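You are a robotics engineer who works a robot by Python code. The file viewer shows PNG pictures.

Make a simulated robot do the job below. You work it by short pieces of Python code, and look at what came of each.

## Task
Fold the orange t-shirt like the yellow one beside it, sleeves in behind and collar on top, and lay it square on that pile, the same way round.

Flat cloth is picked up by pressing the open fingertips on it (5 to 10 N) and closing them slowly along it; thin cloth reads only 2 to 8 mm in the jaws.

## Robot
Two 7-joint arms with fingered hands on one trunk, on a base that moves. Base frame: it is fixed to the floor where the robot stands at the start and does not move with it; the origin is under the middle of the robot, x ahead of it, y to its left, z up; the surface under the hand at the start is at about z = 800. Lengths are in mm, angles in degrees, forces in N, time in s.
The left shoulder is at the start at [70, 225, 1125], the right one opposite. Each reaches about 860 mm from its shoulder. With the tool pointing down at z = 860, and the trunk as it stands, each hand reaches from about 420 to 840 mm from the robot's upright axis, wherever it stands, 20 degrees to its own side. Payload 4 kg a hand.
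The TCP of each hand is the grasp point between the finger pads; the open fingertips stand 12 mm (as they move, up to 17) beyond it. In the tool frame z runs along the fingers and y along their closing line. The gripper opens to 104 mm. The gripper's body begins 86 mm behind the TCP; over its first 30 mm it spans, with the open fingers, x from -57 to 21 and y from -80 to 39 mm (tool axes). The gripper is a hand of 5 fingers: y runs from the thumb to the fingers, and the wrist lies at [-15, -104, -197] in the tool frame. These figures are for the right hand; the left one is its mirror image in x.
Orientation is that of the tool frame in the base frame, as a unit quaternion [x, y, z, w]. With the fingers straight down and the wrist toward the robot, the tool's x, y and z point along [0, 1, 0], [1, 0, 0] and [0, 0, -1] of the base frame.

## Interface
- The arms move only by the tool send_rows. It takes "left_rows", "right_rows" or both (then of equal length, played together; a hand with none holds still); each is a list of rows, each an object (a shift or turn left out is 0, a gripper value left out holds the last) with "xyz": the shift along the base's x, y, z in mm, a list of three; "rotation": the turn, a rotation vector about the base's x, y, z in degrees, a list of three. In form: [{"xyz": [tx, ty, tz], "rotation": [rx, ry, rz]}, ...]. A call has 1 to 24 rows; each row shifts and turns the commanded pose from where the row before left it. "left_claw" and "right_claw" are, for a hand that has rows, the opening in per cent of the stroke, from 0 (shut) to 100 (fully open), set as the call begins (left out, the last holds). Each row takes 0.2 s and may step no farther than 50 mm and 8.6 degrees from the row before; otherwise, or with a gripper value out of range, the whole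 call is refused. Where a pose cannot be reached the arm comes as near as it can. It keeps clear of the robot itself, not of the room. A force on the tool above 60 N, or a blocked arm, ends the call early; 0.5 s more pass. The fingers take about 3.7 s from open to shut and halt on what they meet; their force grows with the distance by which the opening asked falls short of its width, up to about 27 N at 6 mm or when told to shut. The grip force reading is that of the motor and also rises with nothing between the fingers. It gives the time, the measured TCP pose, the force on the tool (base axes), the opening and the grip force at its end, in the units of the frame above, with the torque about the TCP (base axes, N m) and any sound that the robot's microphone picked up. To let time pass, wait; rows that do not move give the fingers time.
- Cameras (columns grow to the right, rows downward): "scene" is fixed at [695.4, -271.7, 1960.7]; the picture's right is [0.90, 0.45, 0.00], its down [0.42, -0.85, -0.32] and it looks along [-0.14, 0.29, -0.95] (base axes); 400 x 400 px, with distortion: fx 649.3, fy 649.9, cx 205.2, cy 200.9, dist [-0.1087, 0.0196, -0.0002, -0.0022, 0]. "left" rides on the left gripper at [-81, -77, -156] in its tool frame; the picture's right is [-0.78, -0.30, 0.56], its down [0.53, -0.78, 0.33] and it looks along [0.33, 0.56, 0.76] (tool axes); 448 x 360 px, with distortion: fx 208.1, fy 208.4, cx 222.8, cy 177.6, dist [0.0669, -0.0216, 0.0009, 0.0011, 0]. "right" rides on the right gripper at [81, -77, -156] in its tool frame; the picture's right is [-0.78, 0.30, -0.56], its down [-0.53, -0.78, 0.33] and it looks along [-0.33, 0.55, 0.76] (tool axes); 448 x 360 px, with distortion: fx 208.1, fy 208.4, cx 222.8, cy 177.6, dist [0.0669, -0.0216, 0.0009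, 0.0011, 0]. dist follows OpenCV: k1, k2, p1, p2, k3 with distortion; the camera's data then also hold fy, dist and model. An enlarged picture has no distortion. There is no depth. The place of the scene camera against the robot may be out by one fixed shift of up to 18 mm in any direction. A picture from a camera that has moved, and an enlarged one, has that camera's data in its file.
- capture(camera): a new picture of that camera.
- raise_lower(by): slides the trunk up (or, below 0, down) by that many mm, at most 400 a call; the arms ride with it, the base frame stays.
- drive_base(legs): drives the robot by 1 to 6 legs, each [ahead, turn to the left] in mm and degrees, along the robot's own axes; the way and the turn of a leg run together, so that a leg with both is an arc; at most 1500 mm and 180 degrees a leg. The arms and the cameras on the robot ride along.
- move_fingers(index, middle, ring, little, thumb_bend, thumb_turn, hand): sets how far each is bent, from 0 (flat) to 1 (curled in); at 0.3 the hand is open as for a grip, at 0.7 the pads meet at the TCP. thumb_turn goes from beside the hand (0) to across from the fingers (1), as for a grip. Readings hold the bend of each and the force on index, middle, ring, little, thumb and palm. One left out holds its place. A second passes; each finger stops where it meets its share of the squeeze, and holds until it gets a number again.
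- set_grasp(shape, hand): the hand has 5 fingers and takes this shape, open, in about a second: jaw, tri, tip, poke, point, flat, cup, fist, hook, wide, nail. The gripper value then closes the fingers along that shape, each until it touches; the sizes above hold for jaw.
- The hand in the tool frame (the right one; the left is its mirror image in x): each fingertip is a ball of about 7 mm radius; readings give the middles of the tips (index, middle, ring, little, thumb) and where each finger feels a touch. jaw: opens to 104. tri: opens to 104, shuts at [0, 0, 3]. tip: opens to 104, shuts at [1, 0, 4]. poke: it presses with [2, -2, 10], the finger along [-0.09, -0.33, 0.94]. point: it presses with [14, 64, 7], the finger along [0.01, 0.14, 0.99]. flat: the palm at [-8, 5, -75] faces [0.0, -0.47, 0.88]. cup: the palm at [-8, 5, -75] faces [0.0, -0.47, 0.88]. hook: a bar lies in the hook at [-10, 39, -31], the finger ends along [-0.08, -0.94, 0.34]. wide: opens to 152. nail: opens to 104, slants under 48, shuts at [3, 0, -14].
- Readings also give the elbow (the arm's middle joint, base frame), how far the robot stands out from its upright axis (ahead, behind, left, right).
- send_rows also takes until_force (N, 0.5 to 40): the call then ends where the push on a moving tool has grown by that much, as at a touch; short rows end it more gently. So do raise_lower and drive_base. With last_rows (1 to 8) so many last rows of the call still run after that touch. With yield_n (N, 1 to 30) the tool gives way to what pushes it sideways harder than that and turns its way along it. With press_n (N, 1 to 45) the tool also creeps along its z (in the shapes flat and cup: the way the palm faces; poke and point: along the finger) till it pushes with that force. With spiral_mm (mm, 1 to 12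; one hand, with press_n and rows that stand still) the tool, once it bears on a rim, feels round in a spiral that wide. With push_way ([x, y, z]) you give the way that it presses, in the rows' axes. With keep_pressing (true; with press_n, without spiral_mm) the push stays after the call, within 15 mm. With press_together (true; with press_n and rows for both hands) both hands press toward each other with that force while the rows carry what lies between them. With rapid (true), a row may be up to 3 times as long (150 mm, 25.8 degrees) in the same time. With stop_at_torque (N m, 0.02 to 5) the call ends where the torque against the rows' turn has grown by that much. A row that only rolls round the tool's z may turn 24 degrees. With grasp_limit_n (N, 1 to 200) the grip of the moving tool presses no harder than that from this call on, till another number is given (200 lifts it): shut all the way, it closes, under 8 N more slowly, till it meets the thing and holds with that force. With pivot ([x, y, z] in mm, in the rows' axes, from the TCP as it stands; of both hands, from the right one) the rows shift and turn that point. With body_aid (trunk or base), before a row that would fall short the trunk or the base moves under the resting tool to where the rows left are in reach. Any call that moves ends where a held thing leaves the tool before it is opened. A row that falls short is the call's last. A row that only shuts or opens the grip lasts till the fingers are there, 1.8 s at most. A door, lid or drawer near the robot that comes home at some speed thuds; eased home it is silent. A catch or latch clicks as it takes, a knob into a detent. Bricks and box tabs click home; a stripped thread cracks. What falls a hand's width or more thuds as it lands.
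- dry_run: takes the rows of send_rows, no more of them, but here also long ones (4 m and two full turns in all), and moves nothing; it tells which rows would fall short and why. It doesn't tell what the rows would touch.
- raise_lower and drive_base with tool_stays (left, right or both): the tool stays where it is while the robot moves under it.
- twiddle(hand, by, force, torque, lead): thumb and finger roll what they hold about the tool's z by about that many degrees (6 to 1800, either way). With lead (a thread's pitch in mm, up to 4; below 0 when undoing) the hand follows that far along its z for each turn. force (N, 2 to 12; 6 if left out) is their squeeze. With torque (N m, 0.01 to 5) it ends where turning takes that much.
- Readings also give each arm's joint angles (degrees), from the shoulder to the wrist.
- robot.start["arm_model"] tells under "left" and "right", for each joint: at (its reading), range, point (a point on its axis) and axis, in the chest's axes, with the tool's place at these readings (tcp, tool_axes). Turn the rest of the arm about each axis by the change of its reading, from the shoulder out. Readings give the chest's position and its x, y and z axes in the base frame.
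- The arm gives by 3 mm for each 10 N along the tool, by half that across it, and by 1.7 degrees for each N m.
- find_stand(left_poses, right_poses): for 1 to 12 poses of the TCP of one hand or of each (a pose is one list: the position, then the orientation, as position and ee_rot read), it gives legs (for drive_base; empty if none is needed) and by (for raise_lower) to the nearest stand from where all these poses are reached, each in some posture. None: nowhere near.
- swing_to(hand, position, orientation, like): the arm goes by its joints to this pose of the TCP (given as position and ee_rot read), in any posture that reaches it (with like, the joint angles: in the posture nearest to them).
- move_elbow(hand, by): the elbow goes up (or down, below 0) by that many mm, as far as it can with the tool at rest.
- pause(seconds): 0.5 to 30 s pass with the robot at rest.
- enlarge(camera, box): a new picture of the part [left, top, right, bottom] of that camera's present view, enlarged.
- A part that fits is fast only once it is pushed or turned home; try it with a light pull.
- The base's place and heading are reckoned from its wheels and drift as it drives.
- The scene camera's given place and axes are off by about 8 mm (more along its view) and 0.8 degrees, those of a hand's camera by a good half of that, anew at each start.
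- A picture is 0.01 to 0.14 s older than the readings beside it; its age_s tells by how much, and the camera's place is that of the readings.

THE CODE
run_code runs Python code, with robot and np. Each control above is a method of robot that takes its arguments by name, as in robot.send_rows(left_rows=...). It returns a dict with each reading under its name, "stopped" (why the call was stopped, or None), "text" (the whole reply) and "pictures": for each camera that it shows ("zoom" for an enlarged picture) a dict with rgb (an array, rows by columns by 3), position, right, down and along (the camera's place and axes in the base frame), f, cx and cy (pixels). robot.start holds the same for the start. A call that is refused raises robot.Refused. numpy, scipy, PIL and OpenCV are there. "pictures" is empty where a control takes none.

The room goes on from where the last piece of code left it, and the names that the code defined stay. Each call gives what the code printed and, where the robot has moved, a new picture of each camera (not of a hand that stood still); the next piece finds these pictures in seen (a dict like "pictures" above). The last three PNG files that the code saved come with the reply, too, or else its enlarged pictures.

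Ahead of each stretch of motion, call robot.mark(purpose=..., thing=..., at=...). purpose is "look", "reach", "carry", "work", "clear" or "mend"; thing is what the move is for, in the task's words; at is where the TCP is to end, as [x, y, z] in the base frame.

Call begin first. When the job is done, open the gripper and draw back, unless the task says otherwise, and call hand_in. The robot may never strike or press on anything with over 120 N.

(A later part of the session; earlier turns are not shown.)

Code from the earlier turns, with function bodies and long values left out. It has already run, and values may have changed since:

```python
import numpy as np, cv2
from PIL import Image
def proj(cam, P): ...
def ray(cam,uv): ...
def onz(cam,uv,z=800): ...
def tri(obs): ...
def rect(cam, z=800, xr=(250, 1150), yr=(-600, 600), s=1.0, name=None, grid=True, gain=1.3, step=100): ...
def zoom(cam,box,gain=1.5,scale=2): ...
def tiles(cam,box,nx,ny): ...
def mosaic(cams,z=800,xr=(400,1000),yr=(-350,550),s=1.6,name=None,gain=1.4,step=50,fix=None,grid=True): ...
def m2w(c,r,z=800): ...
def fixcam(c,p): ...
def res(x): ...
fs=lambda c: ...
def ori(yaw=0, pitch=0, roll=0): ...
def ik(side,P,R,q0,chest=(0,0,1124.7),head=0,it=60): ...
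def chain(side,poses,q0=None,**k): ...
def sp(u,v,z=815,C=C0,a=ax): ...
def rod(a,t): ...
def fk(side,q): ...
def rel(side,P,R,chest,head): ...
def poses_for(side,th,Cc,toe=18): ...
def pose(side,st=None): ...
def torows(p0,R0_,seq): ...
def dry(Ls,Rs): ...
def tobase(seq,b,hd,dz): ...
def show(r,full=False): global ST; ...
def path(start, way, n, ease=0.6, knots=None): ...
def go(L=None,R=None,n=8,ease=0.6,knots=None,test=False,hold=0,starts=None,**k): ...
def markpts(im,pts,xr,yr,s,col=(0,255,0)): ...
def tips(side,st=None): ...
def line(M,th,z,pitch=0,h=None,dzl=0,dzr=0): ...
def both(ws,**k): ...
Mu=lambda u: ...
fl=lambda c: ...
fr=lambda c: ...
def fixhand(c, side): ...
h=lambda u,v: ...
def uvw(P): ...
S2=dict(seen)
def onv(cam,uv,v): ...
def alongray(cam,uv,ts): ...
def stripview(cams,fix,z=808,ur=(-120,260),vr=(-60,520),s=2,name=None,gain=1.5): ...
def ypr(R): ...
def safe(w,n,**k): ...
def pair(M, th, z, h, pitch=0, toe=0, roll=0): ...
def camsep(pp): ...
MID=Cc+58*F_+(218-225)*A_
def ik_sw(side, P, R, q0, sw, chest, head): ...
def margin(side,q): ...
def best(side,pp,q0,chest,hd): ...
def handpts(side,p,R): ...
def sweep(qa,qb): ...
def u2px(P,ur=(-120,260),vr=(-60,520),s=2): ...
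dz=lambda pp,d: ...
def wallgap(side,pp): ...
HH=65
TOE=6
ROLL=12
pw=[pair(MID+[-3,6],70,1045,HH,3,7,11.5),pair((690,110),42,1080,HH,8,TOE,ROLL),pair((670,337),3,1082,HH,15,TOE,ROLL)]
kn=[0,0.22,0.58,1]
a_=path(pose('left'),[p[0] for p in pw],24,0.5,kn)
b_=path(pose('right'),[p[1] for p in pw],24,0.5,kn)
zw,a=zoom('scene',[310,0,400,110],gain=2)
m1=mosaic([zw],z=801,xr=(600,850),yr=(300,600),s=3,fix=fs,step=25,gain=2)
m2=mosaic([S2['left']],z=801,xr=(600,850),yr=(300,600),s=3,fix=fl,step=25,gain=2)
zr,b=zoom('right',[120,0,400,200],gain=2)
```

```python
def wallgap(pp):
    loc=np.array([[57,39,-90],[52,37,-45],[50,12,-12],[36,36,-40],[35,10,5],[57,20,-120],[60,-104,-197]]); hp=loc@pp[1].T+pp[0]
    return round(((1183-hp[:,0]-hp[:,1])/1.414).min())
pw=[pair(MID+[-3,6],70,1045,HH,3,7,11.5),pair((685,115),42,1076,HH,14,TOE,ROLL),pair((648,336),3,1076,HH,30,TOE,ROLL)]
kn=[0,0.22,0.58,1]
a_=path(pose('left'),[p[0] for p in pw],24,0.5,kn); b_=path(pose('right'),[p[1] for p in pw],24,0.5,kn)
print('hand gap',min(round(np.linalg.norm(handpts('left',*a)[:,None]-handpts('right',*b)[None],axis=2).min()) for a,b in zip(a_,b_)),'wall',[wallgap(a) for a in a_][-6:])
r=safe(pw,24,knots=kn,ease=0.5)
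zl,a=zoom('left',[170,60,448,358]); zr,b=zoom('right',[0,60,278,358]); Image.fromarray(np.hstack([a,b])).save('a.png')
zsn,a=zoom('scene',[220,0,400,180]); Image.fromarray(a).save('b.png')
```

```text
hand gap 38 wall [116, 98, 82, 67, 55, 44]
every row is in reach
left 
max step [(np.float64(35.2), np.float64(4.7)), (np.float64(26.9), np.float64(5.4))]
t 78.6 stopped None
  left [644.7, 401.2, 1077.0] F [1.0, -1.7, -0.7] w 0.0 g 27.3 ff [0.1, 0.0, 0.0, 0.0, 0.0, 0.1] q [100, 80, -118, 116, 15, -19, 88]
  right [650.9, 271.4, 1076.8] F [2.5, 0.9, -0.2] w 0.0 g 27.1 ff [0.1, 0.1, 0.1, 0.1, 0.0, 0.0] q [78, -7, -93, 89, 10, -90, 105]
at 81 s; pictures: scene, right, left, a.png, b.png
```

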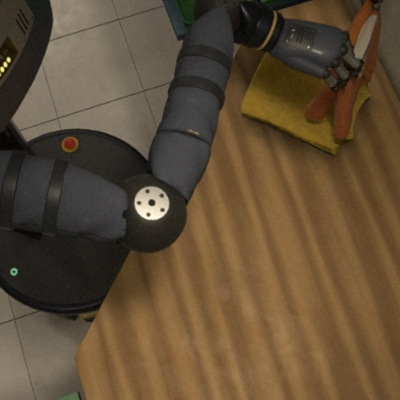

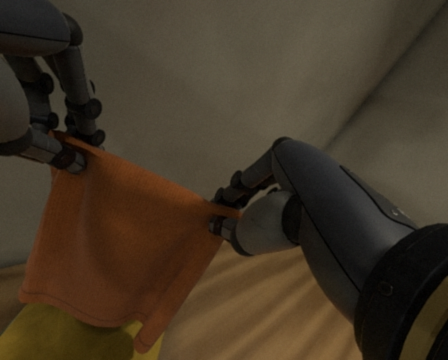

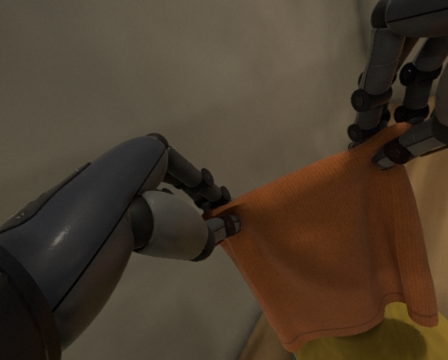

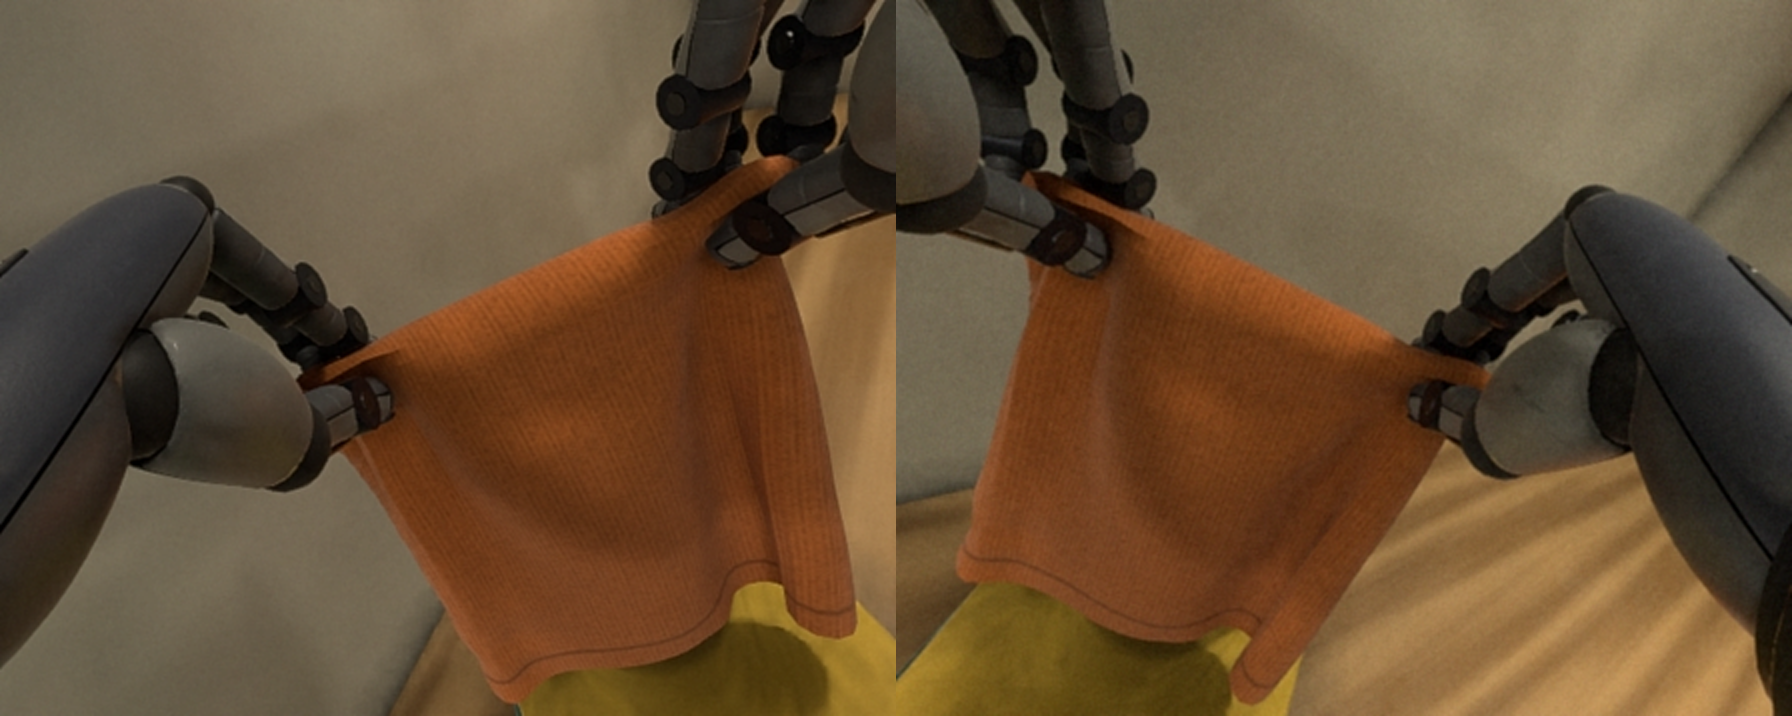

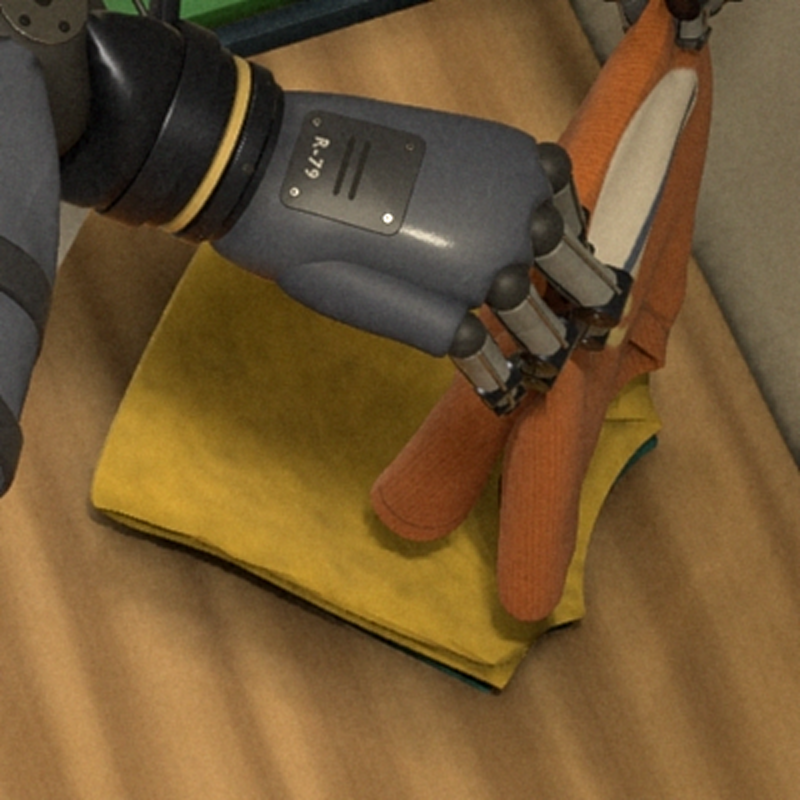

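```python
zl,a=zoom('left',[170,60,448,358]); zr,b=zoom('right',[0,60,278,358]); zsn,c=zoom('scene',[220,0,400,180])
zs3,c=zoom('scene',[295,40,400,145],gain=2.2); Image.fromarray(c).save('a.png')
print(a.shape)
for n,u1,u2 in [('hemL',(505,703),(66,578)),('hemR',(820,637),(354,705)),('wave',(757,582),(342,630)),('mid',(640,665),(264,641))]:
    print(n,tri([(fl(zl),h(*u1)),(fr(zr),h(*u2))]))
print('hemR scene',tri([(fs(zsn),h(400,537)),(fr(zr),h(354,705)),(fl(zl),h(820,637))]))
for n,uv in dict(hemR_back=(372,498),hemR_low=(415,542),hemR_front=(462,515),shR=(530,620),shRb=(498,590),shRf=(570,580),colL=(662,366),shL=(690,260)).items():
    print(n,[onz(fs(zsn),h(*uv),z)[0].round() for z in (865,880)])
```

```text
(716, 896, 3)
hemL (array([638.0471265 , 428.89595305, 839.77300593]), [array([-0.4, -1.8]), array([-1.5,  1.5])])
hemR (array([648.43343445, 260.1892631 , 798.9799101 ]), [array([-1.1, -2. ]), array([-1. ,  1.8])])
wave (array([636.12901084, 290.63082824, 896.77762691]), [array([-1.1, -2.1]), array([-1.1,  1.9])])
mid (array([806.18819595, 350.64157598, 442.24517296]), [array([ 0.2, -5.5]), array([-4.8,  3.7])])
hemR scene (array([626.66113434, 271.31796882, 858.02773512]), [array([-2.9,  1.2]), array([-4.3, -1.1]), array([ 1.3, -3.8])])
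hemR_back [array([611., 281., 865.]), array([612., 273., 880.])]
hemR_low [array([635., 271., 865.]), array([636., 263., 880.])]
hemR_front [array([648., 291., 865.]), array([649., 283., 880.])]
shR [array([693., 260., 865.]), array([693., 252., 880.])]
shRb [array([676., 266., 865.]), array([676., 259., 880.])]
shRf [array([701., 284., 865.]), array([701., 277., 880.])]
colL [array([696., 396., 865.]), array([696., 387., 880.])]
shL [array([687., 450., 865.]), array([687., 440., 880.])]
at 85 s; pictures: a.png
```

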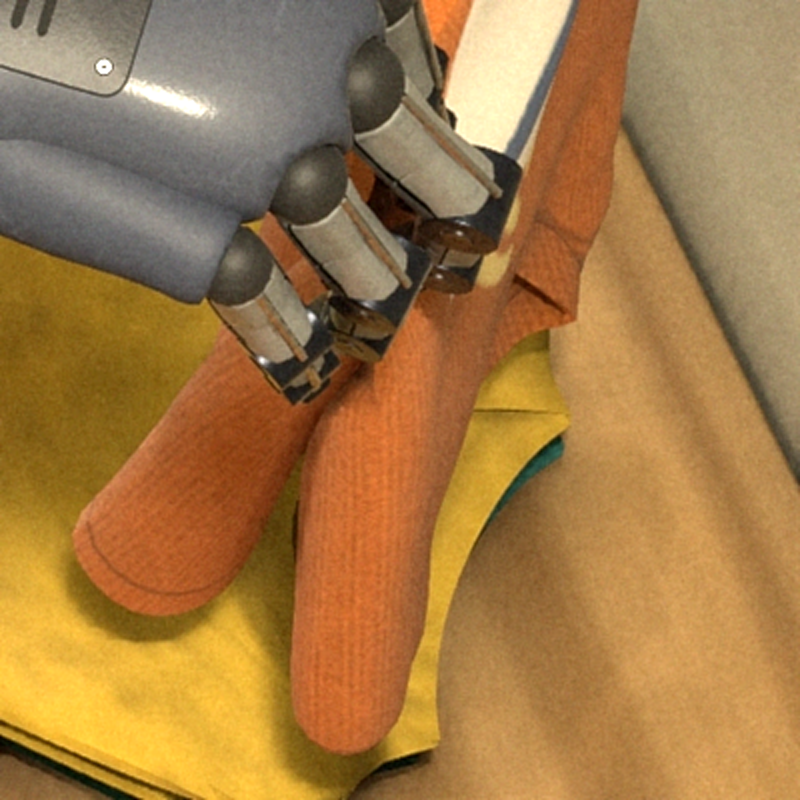

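```python
for z in (875,885):
    print(z,'L',[onz(fl(zl),h(*u),z)[0][:2].round().tolist() for u in [(495,697),(525,700),(550,675),(640,665),(710,635),(757,582),(785,600),(800,630),(850,635)]])
    print(z,'R',[onz(fr(zr),h(u[0]-896,u[1]),z)[0][:2].round().tolist() for u in [(958,572),(1000,582),(1070,603),(1160,641),(1238,630),(1250,645),(1232,685),(1250,705),(1275,685)]])
for pt in (40,50,55):
    for Mx,th in ((705,3),(712,8)):
        pp=pair((Mx,334),th,1062,HH,pt,TOE,ROLL)
        seq=[pp,pair((Mx-45,333),th-1,1010,HH,pt-3,TOE,ROLL),pair((600,332),4,940,HH,38,TOE,ROLL),pair((540,329),3,880,HH,31,TOE,ROLL),pair((505,327),3,858,HH,27,TOE,ROLL),pair((470,326),3,900,HH,20,TOE,ROLL)]
        r=robot.dry_run(left_rows=torows(*pose('left'),[s[0] for s in seq]),right_rows=torows(*pose('right'),[s[1] for s in seq]))
        print(pt,Mx,th,'wall',wallgap(pp[0]),'cams',round(np.linalg.norm(handpts('left',*pp[0])[8]-handpts('right',*pp[1])[8])),r['text'].split('left fingertips')[0].strip()[:260])
```

```text
875 L [[626.0, 425.0], [622.0, 411.0], [629.0, 395.0], [624.0, 353.0], [628.0, 318.0], [644.0, 286.0], [634.0, 281.0], [622.0, 283.0], [616.0, 268.0]]
875 R [[627.0, 420.0], [629.0, 402.0], [632.0, 369.0], [631.0, 322.0], [649.0, 289.0], [644.0, 280.0], [625.0, 281.0], [620.0, 269.0], [632.0, 260.0]]
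885 L [[622.0, 423.0], [618.0, 409.0], [625.0, 394.0], [620.0, 353.0], [624.0, 319.0], [640.0, 289.0], [630.0, 283.0], [618.0, 286.0], [612.0, 270.0]]
885 R [[623.0, 416.0], [625.0, 399.0], [628.0, 367.0], [627.0, 322.0], [644.0, 290.0], [639.0, 281.0], [621.0, 282.0], [617.0, 270.0], [628.0, 262.0]]
40 705 3 wall 12 cams 29 every row is in reach
40 712 8 wall 15 cams 29 every row is in reach
50 705 3 wall 19 cams 18 every row is in reach
50 712 8 wall 23 cams 18 every row is in reach
55 705 3 wall 21 cams 12 every row is in reach
55 712 8 wall 24 cams 12 every row is in reach
at 89 s; pictures: scene
```

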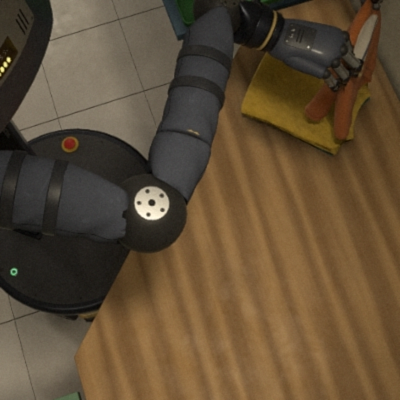

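```python
def pair2(M,th,z,h=65,pitch=0,toe=6,roll=12):
    l=np.array([-np.sin(np.radians(th)),np.cos(np.radians(th))]); M=np.array(M,float)[:2]
    G=rod([0,0,1],np.radians(th))@rod([0,1,0],np.radians(-pitch))
    return (np.r_[M+h*l,z],G@ori(-toe,0,-roll)),(np.r_[M-h*l,z],G@ori(toe,0,roll))
def cams(pp): return round(np.linalg.norm(handpts('left',*pp[0])[8]-handpts('right',*pp[1])[8]))
for pt in (40,50,58):
    for Mx,th in ((700,8),(708,8)):
        pp=pair2((Mx,333),th,1066,65,pt)
        seq=[pp,pair2((Mx-45,333),th-1,1010,65,pt-3),pair2((600,332),4,940,65,38),pair2((540,329),3,880,65,31),pair2((505,327),3,858,65,27),pair2((470,326),3,900,65,20)]
        r=robot.dry_run(left_rows=torows(*pose('left'),[s[0] for s in seq]),right_rows=torows(*pose('right'),[s[1] for s in seq]))
        print(pt,Mx,th,'wall',wallgap(pp[0]),'cams',cams(pp),r['text'].split('left fingertips')[0].strip()[:260])
```

```text
40 700 8 wall 24 cams 50 every row is in reach
40 708 8 wall 18 cams 50 every row is in reach
50 700 8 wall 29 cams 50 every row is in reach
50 708 8 wall 23 cams 50 every row is in reach
58 700 8 wall 31 cams 50 every row is in reach
58 708 8 wall 25 cams 50 every row is in reach
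at 94 s; pictures: scene
```

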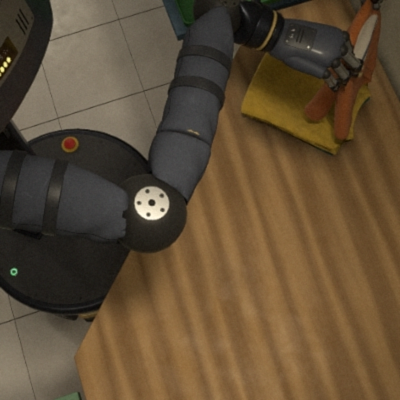

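```python
pw=[pair2((690,334),6,1068,65,44),pair2((707,333),7,1052,65,48)]
print([wallgap(a) for a in path(pose('left'),[p[0] for p in pw],8)])
r=safe(pw,8,hold=2,until_force=10)
zl,a=zoom('left',[170,60,448,358]); zr,b=zoom('right',[0,60,278,358]); Image.fromarray(np.hstack([a,b])).save('a.png')
zsn,a=zoom('scene',[240,10,400,170],gain=1.9); Image.fromarray(a).save('b.png')
```

```text
[42, 40, 37, 34, 31, 28, 24, 22]
every row is in reach
left 
max step [(np.float64(9.3), np.float64(3.6)), (np.float64(10.7), np.float64(3.9))]
t 101.0 stopped None
  left [698.6, 397.7, 1052.0] F [0.4, -1.4, 0.4] w 0.0 g 26.9 ff [0.0, 0.0, 0.1, 0.0, 0.1, 0.1] q [69, 72, -96, 106, -49, -28, 134]
  right [714.6, 268.8, 1051.7] F [2.3, 1.6, -0.9] w 0.0 g 27.1 ff [0.1, 0.0, 0.0, 0.1, 0.0, 0.0] q [67, -2, -93, 81, -19, -73, 98]
at 103 s; pictures: scene, right, left, a.png, b.png
```

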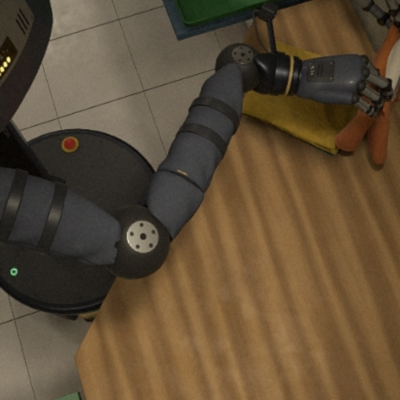

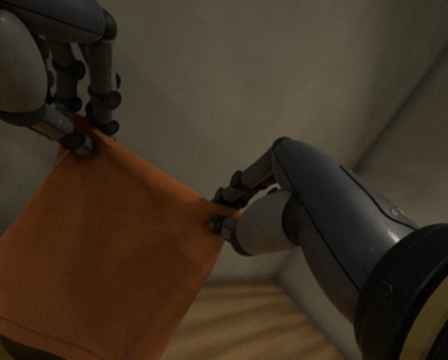

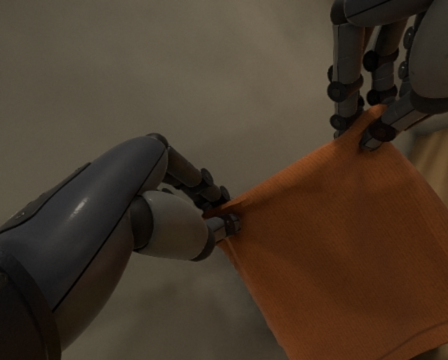

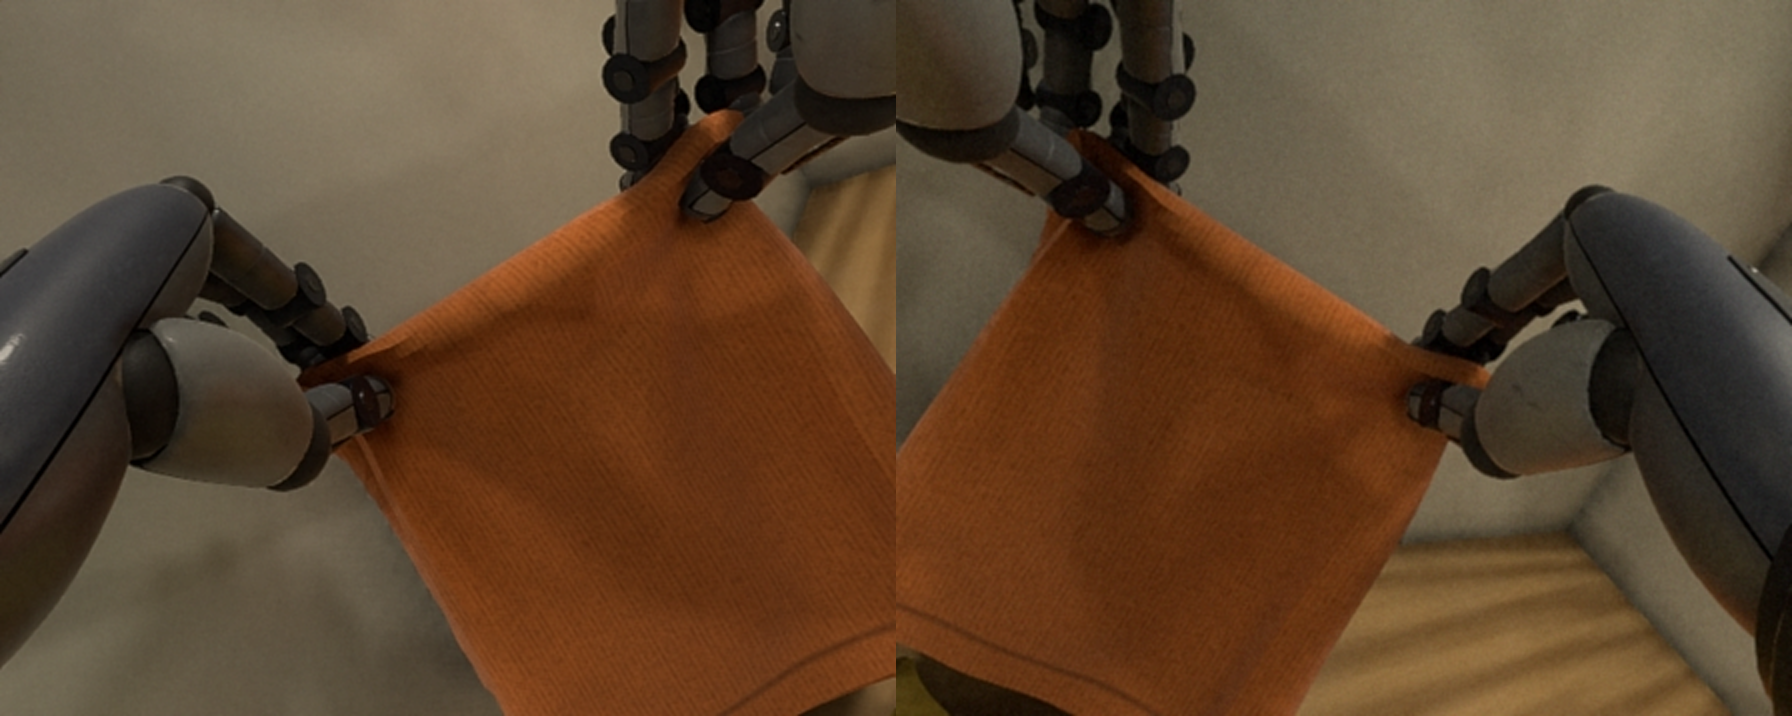

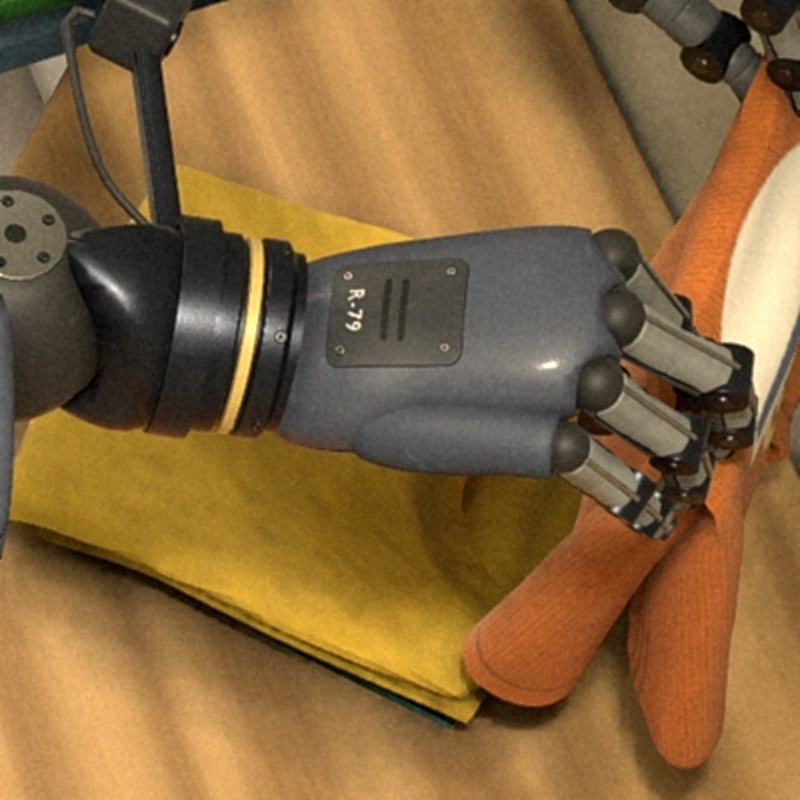

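```python
for n,uv in dict(hemR_back=(464,660),hemR_low=(530,708),hemR_front=(570,690),shR=(685,770),shRb=(630,680)).items():
    print(n,[onz(fs(zsn),h(*uv),z)[0].round() for z in (850,865)])
for z in (850,862):
    print(z,'L',[onz(fl(zl),h(*u),z)[0][:2].round().tolist() for u in [(800,712),(850,690),(893,680)]])
    print(z,'R',[onz(fr(zr),h(u[0]-896,u[1]),z)[0][:2].round().tolist() for u in [(898,650),(960,672),(1030,700)]])
cl_=seen['left']; cr_=seen['right']
Image.fromarray(np.hstack([mosaic([cl_],z=856,xr=(600,800),yr=(220,460),s=3,fix=fl,step=25,gain=2.5),mosaic([cr_],z=856,xr=(600,800),yr=(220,460),s=3,fix=fr,step=25,gain=2.5)])).save('a.png')
```

```text
hemR_back [array([684., 256., 850.]), array([684., 249., 865.])]
hemR_low [array([714., 249., 850.]), array([714., 242., 865.])]
hemR_front [array([724., 263., 850.]), array([724., 256., 865.])]
shR [array([775., 253., 850.]), array([774., 246., 865.])]
shRb [array([743., 277., 850.]), array([742., 270., 865.])]
850 L [[704.0, 325.0], [706.0, 306.0], [705.0, 291.0]]
850 R [[697.0, 385.0], [702.0, 362.0], [707.0, 334.0]]
862 L [[696.0, 326.0], [697.0, 307.0], [696.0, 294.0]]
862 R [[689.0, 380.0], [694.0, 358.0], [699.0, 332.0]]
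at 103 s; pictures: a.png
```

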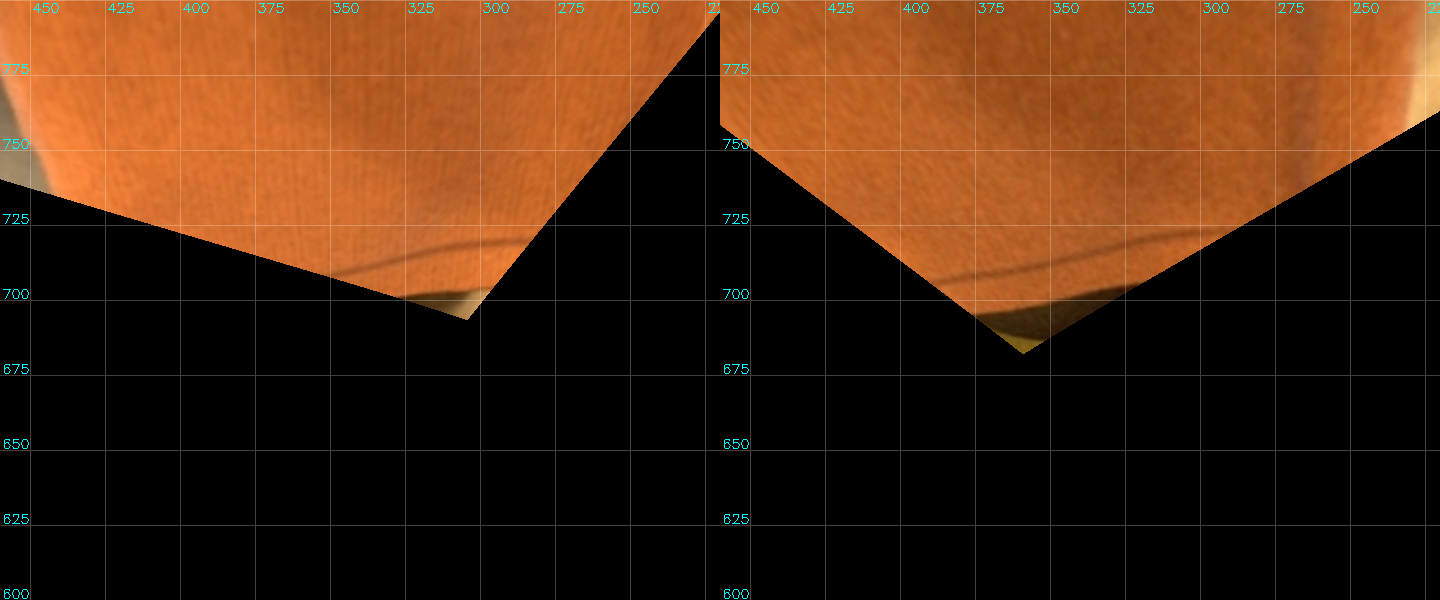

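```python
p1=[pair2((703,338),6.5,1033,65,48),pair2((662,338),5,1014,65,47),pair2((600,335),4,962,65,45)]
for pe in (45,40,35,30):
    seq=p1+[pair2((545,331),3,905,65,(45+pe)/2),pair2((505,329),3,860,65,pe),pair2((465,327),3,885,65,pe-5)]
    r=robot.dry_run(left_rows=torows(*pose('left'),[s[0] for s in seq]),right_rows=torows(*pose('right'),[s[1] for s in seq])); print(pe,r['text'].split('left fingertips')[0].strip()[:300])
print([wallgap(a) for a in path(pose('left'),[p[0] for p in p1],12,0.4)])
r=safe(p1,12,ease=0.4,hold=1)
zl,a=zoom('left',[170,60,448,358],gain=2); zr,b=zoom('right',[0,60,278,358],gain=2); Image.fromarray(np.hstack([a,b])).save('a.png')
zsn,a=zoom('scene',[240,20,400,180],gain=1.9); Image.fromarray(a).save('b.png')
```

```text
45 every row is in reach
40 every row is in reach
35 every row is in reach
30 every row is in reach
[21, 21, 25, 33, 43, 52, 60, 68, 75, 81, 86, 91]
every row is in reach
left 
max step [(np.float64(15.8), np.float64(0.6)), (np.float64(16.1), np.float64(0.5))]
t 110.4 stopped None
  left [595.4, 399.9, 961.7] F [2.5, -1.8, 2.1] w 0.0 g 26.8 ff [0.1, 0.0, 0.0, 0.1, 0.1, 0.0] q [53, 79, -98, 110, -75, -37, 153]
  right [604.4, 270.5, 962.2] F [1.9, 0.1, 0.3] w 0.0 g 26.8 ff [0.0, 0.1, 0.1, 0.0, 0.0, 0.1] q [46, -6, -93, 84, -36, -83, 95]
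at 113 s; pictures: scene, right, left, a.png, b.png
```

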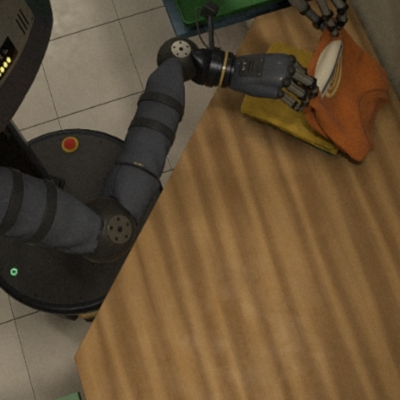

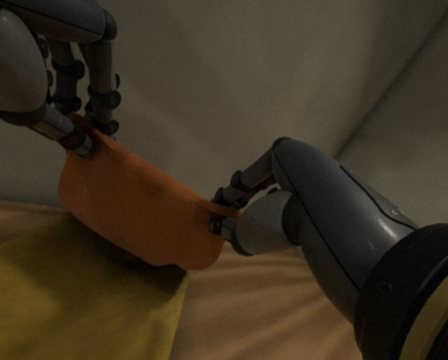

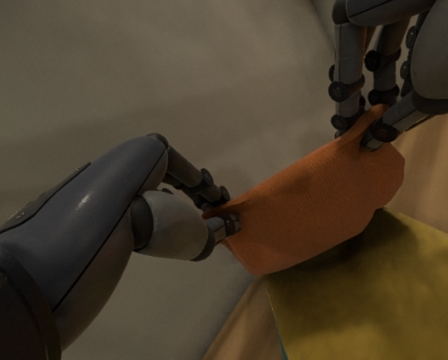

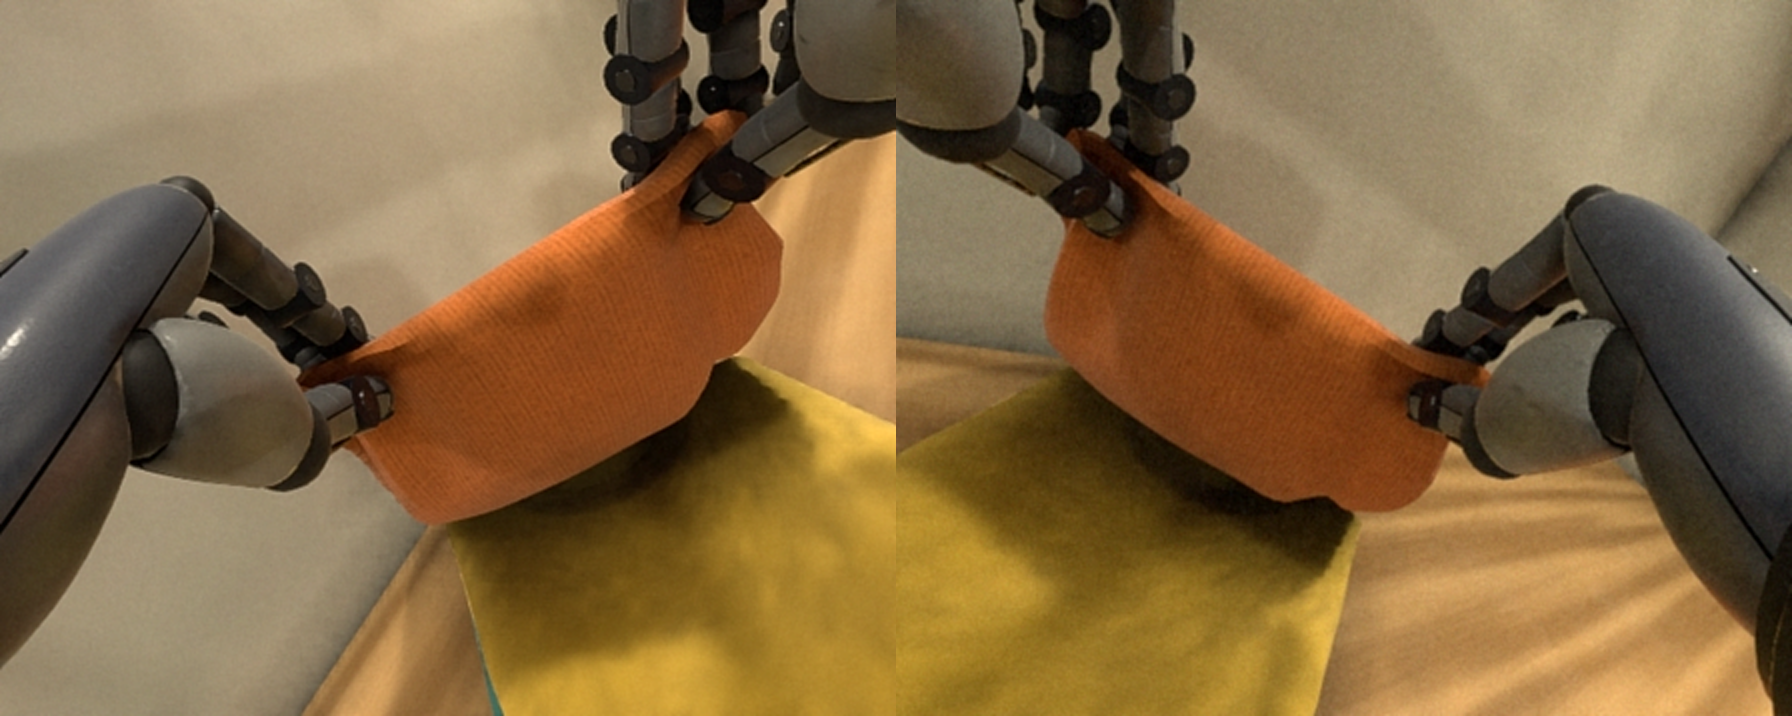

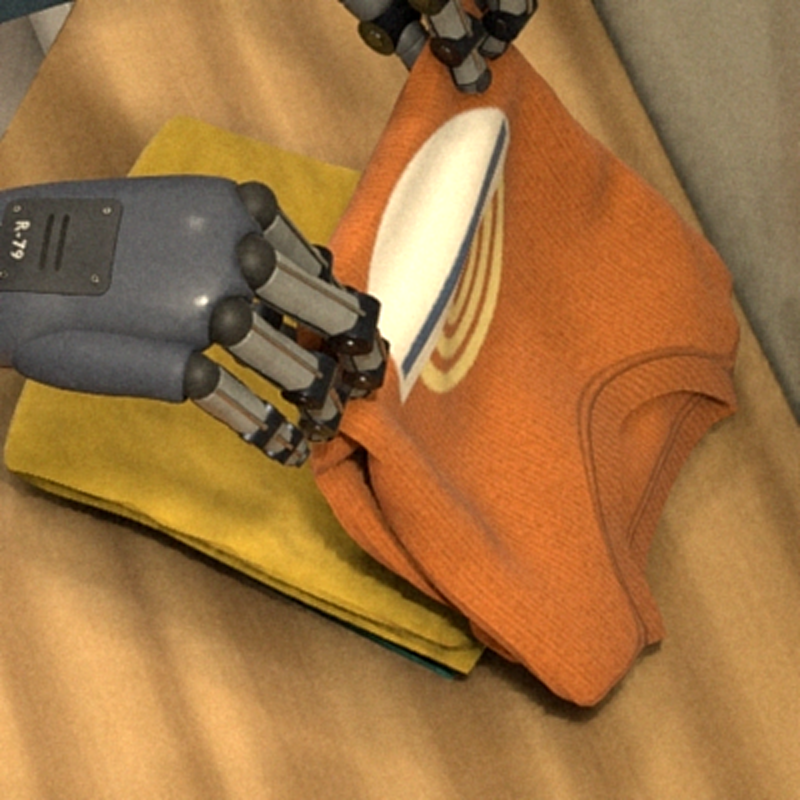

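```python
p2=[pair2((548,332),3,912,65,45),pair2((512,329),3,872,65,45)]
r=safe(p2,10,ease=0.4,hold=1)
zl,a=zoom('left',[170,60,448,358],gain=2); zr,b=zoom('right',[0,60,278,358],gain=2); Image.fromarray(np.hstack([a,b])).save('a.png')
zsn,a=zoom('scene',[230,15,400,185],gain=1.9); Image.fromarray(a).save('b.png')
YO=np.array([(493,414),(486,385),(487,330),(492,262),(502,240),(600,246),(688,249),(700,275),(712,289),(700,325),(699,355),(707,388),(695,403),(682,430),(665,431),(580,424)],float)
def pileview(cams,z=845,name=None,fix=fs,gain=1.9):
    xr=(440,790); yr=(180,490); s=2.6
    im=mosaic(cams,z=z,xr=xr,yr=yr,s=s,fix=fix,step=25,gain=gain)
    cv2.polylines(im,[np.int32(np.c_[(yr[1]-YO[:,1])*s,(xr[1]-YO[:,0])*s])],True,(0,255,0),1)
    if name: Image.fromarray(im).save(name)
    return im
pileview([zsn],z=850,name='c.png');
```

```text
every row is in reach
left 
max step [(np.float64(14.9), np.float64(0.2)), (np.float64(15.1), np.float64(0.2))]
t 118.5 stopped None
  left [508.6, 394.7, 871.9] F [2.4, -1.9, -0.4] w 0.0 g 27.2 ff [0.1, 0.1, 0.0, 0.0, 0.0, 0.0] q [44, 76, -110, 105, -88, -55, 160]
  right [515.8, 263.9, 872.1] F [2.9, 1.5, -1.5] w 0.0 g 26.6 ff [0.0, 0.0, 0.0, 0.0, 0.0, 0.0] q [31, -9, -98, 77, -51, -85, 101]
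at 121 s; pictures: scene, right, left, a.png, b.png, c.png
```

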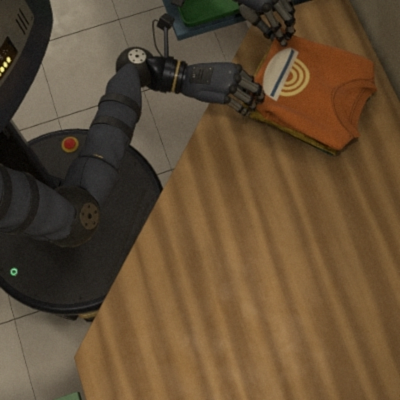

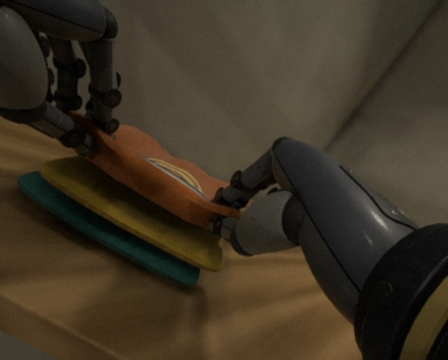

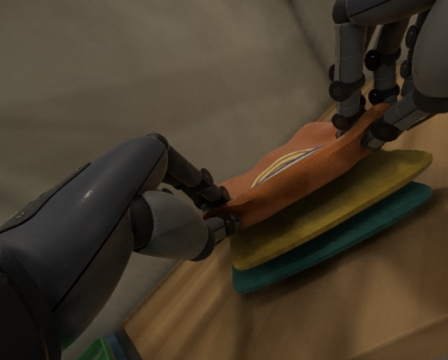

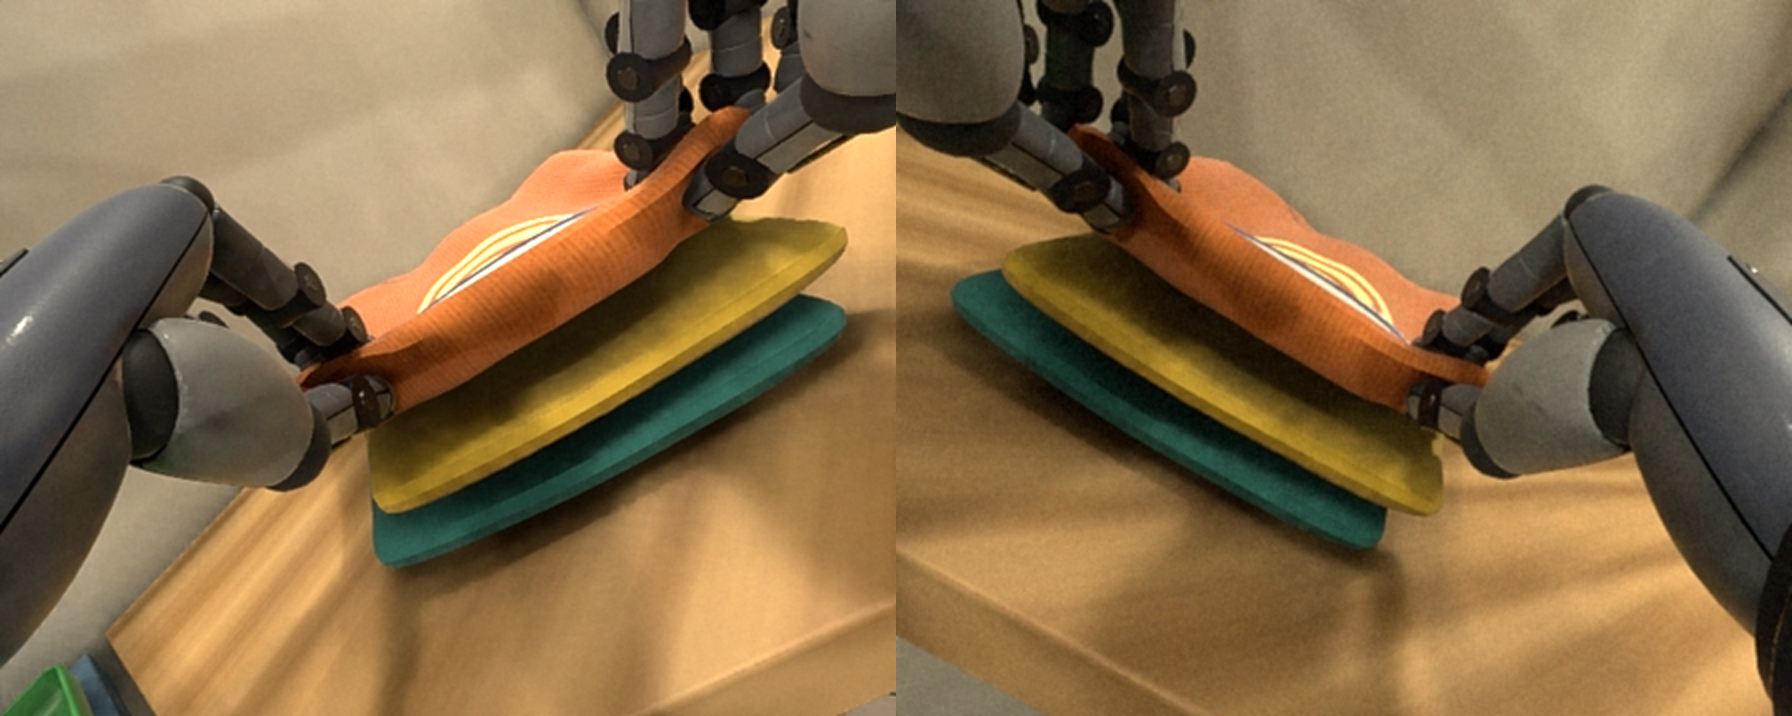

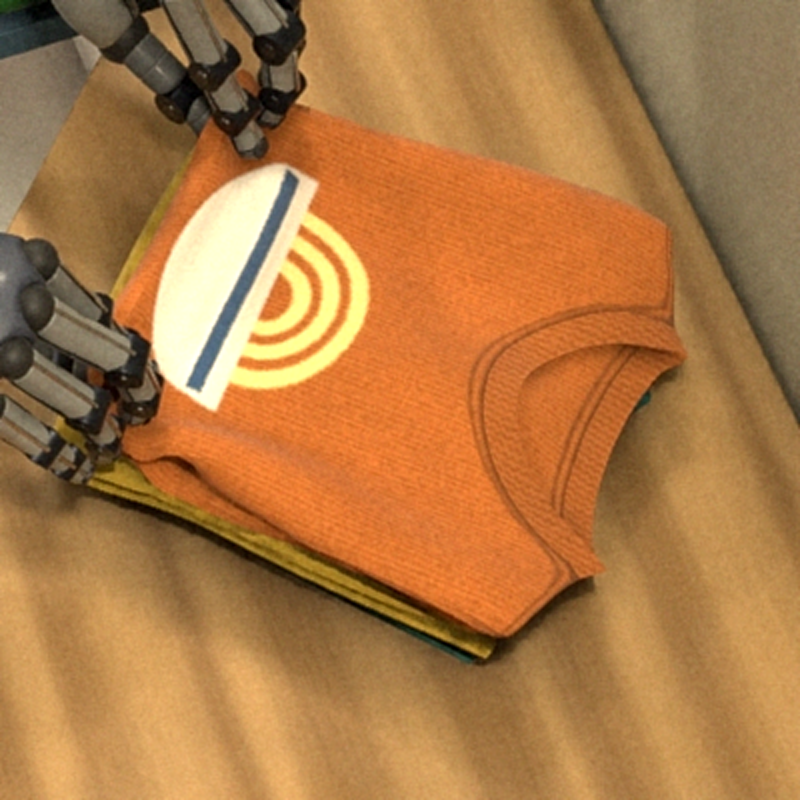

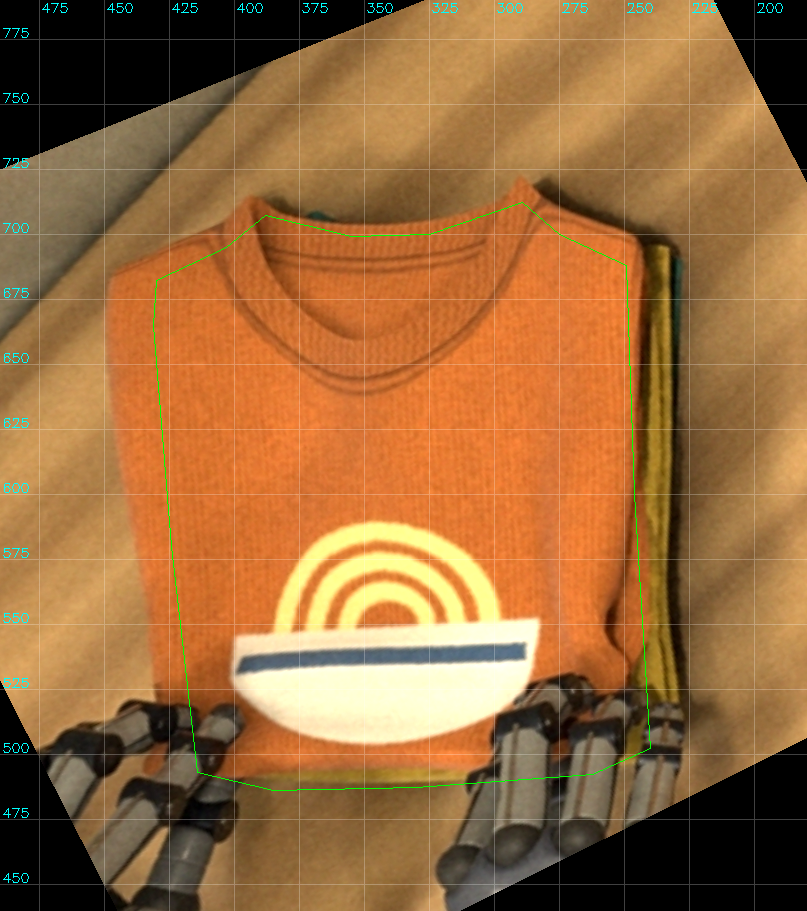

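```python
r=safe([pair2((504,325.5),3,859,65,45)],4,hold=1)
zl,a=zoom('left',[170,60,448,358],gain=2); zr,b=zoom('right',[0,60,278,358],gain=2); Image.fromarray(np.hstack([a,b])).save('a.png')
zsn,a=zoom('scene',[230,15,400,185],gain=1.9)
pileview([zsn],z=850,name='c.png');
```

```text
every row is in reach
left 
max step [(np.float64(4.8), np.float64(0.1)), (np.float64(4.9), np.float64(0.1))]
t 125.0 stopped None
  left [500.6, 390.3, 860.3] F [3.0, 0.8, 2.5] w 0.0 g 27.1 ff [0.1, 0.0, 0.0, 0.0, 0.0, 0.0] q [42, 74, -110, 104, -88, -58, 159]
  right [507.4, 260.7, 859.9] F [4.6, 1.8, 2.7] w 0.0 g 27.0 ff [0.1, 0.0, 0.0, 0.0, 0.0, 0.0] q [32, -9, -102, 76, -48, -88, 105]
at 127 s; pictures: scene, right, left, a.png, c.png
```

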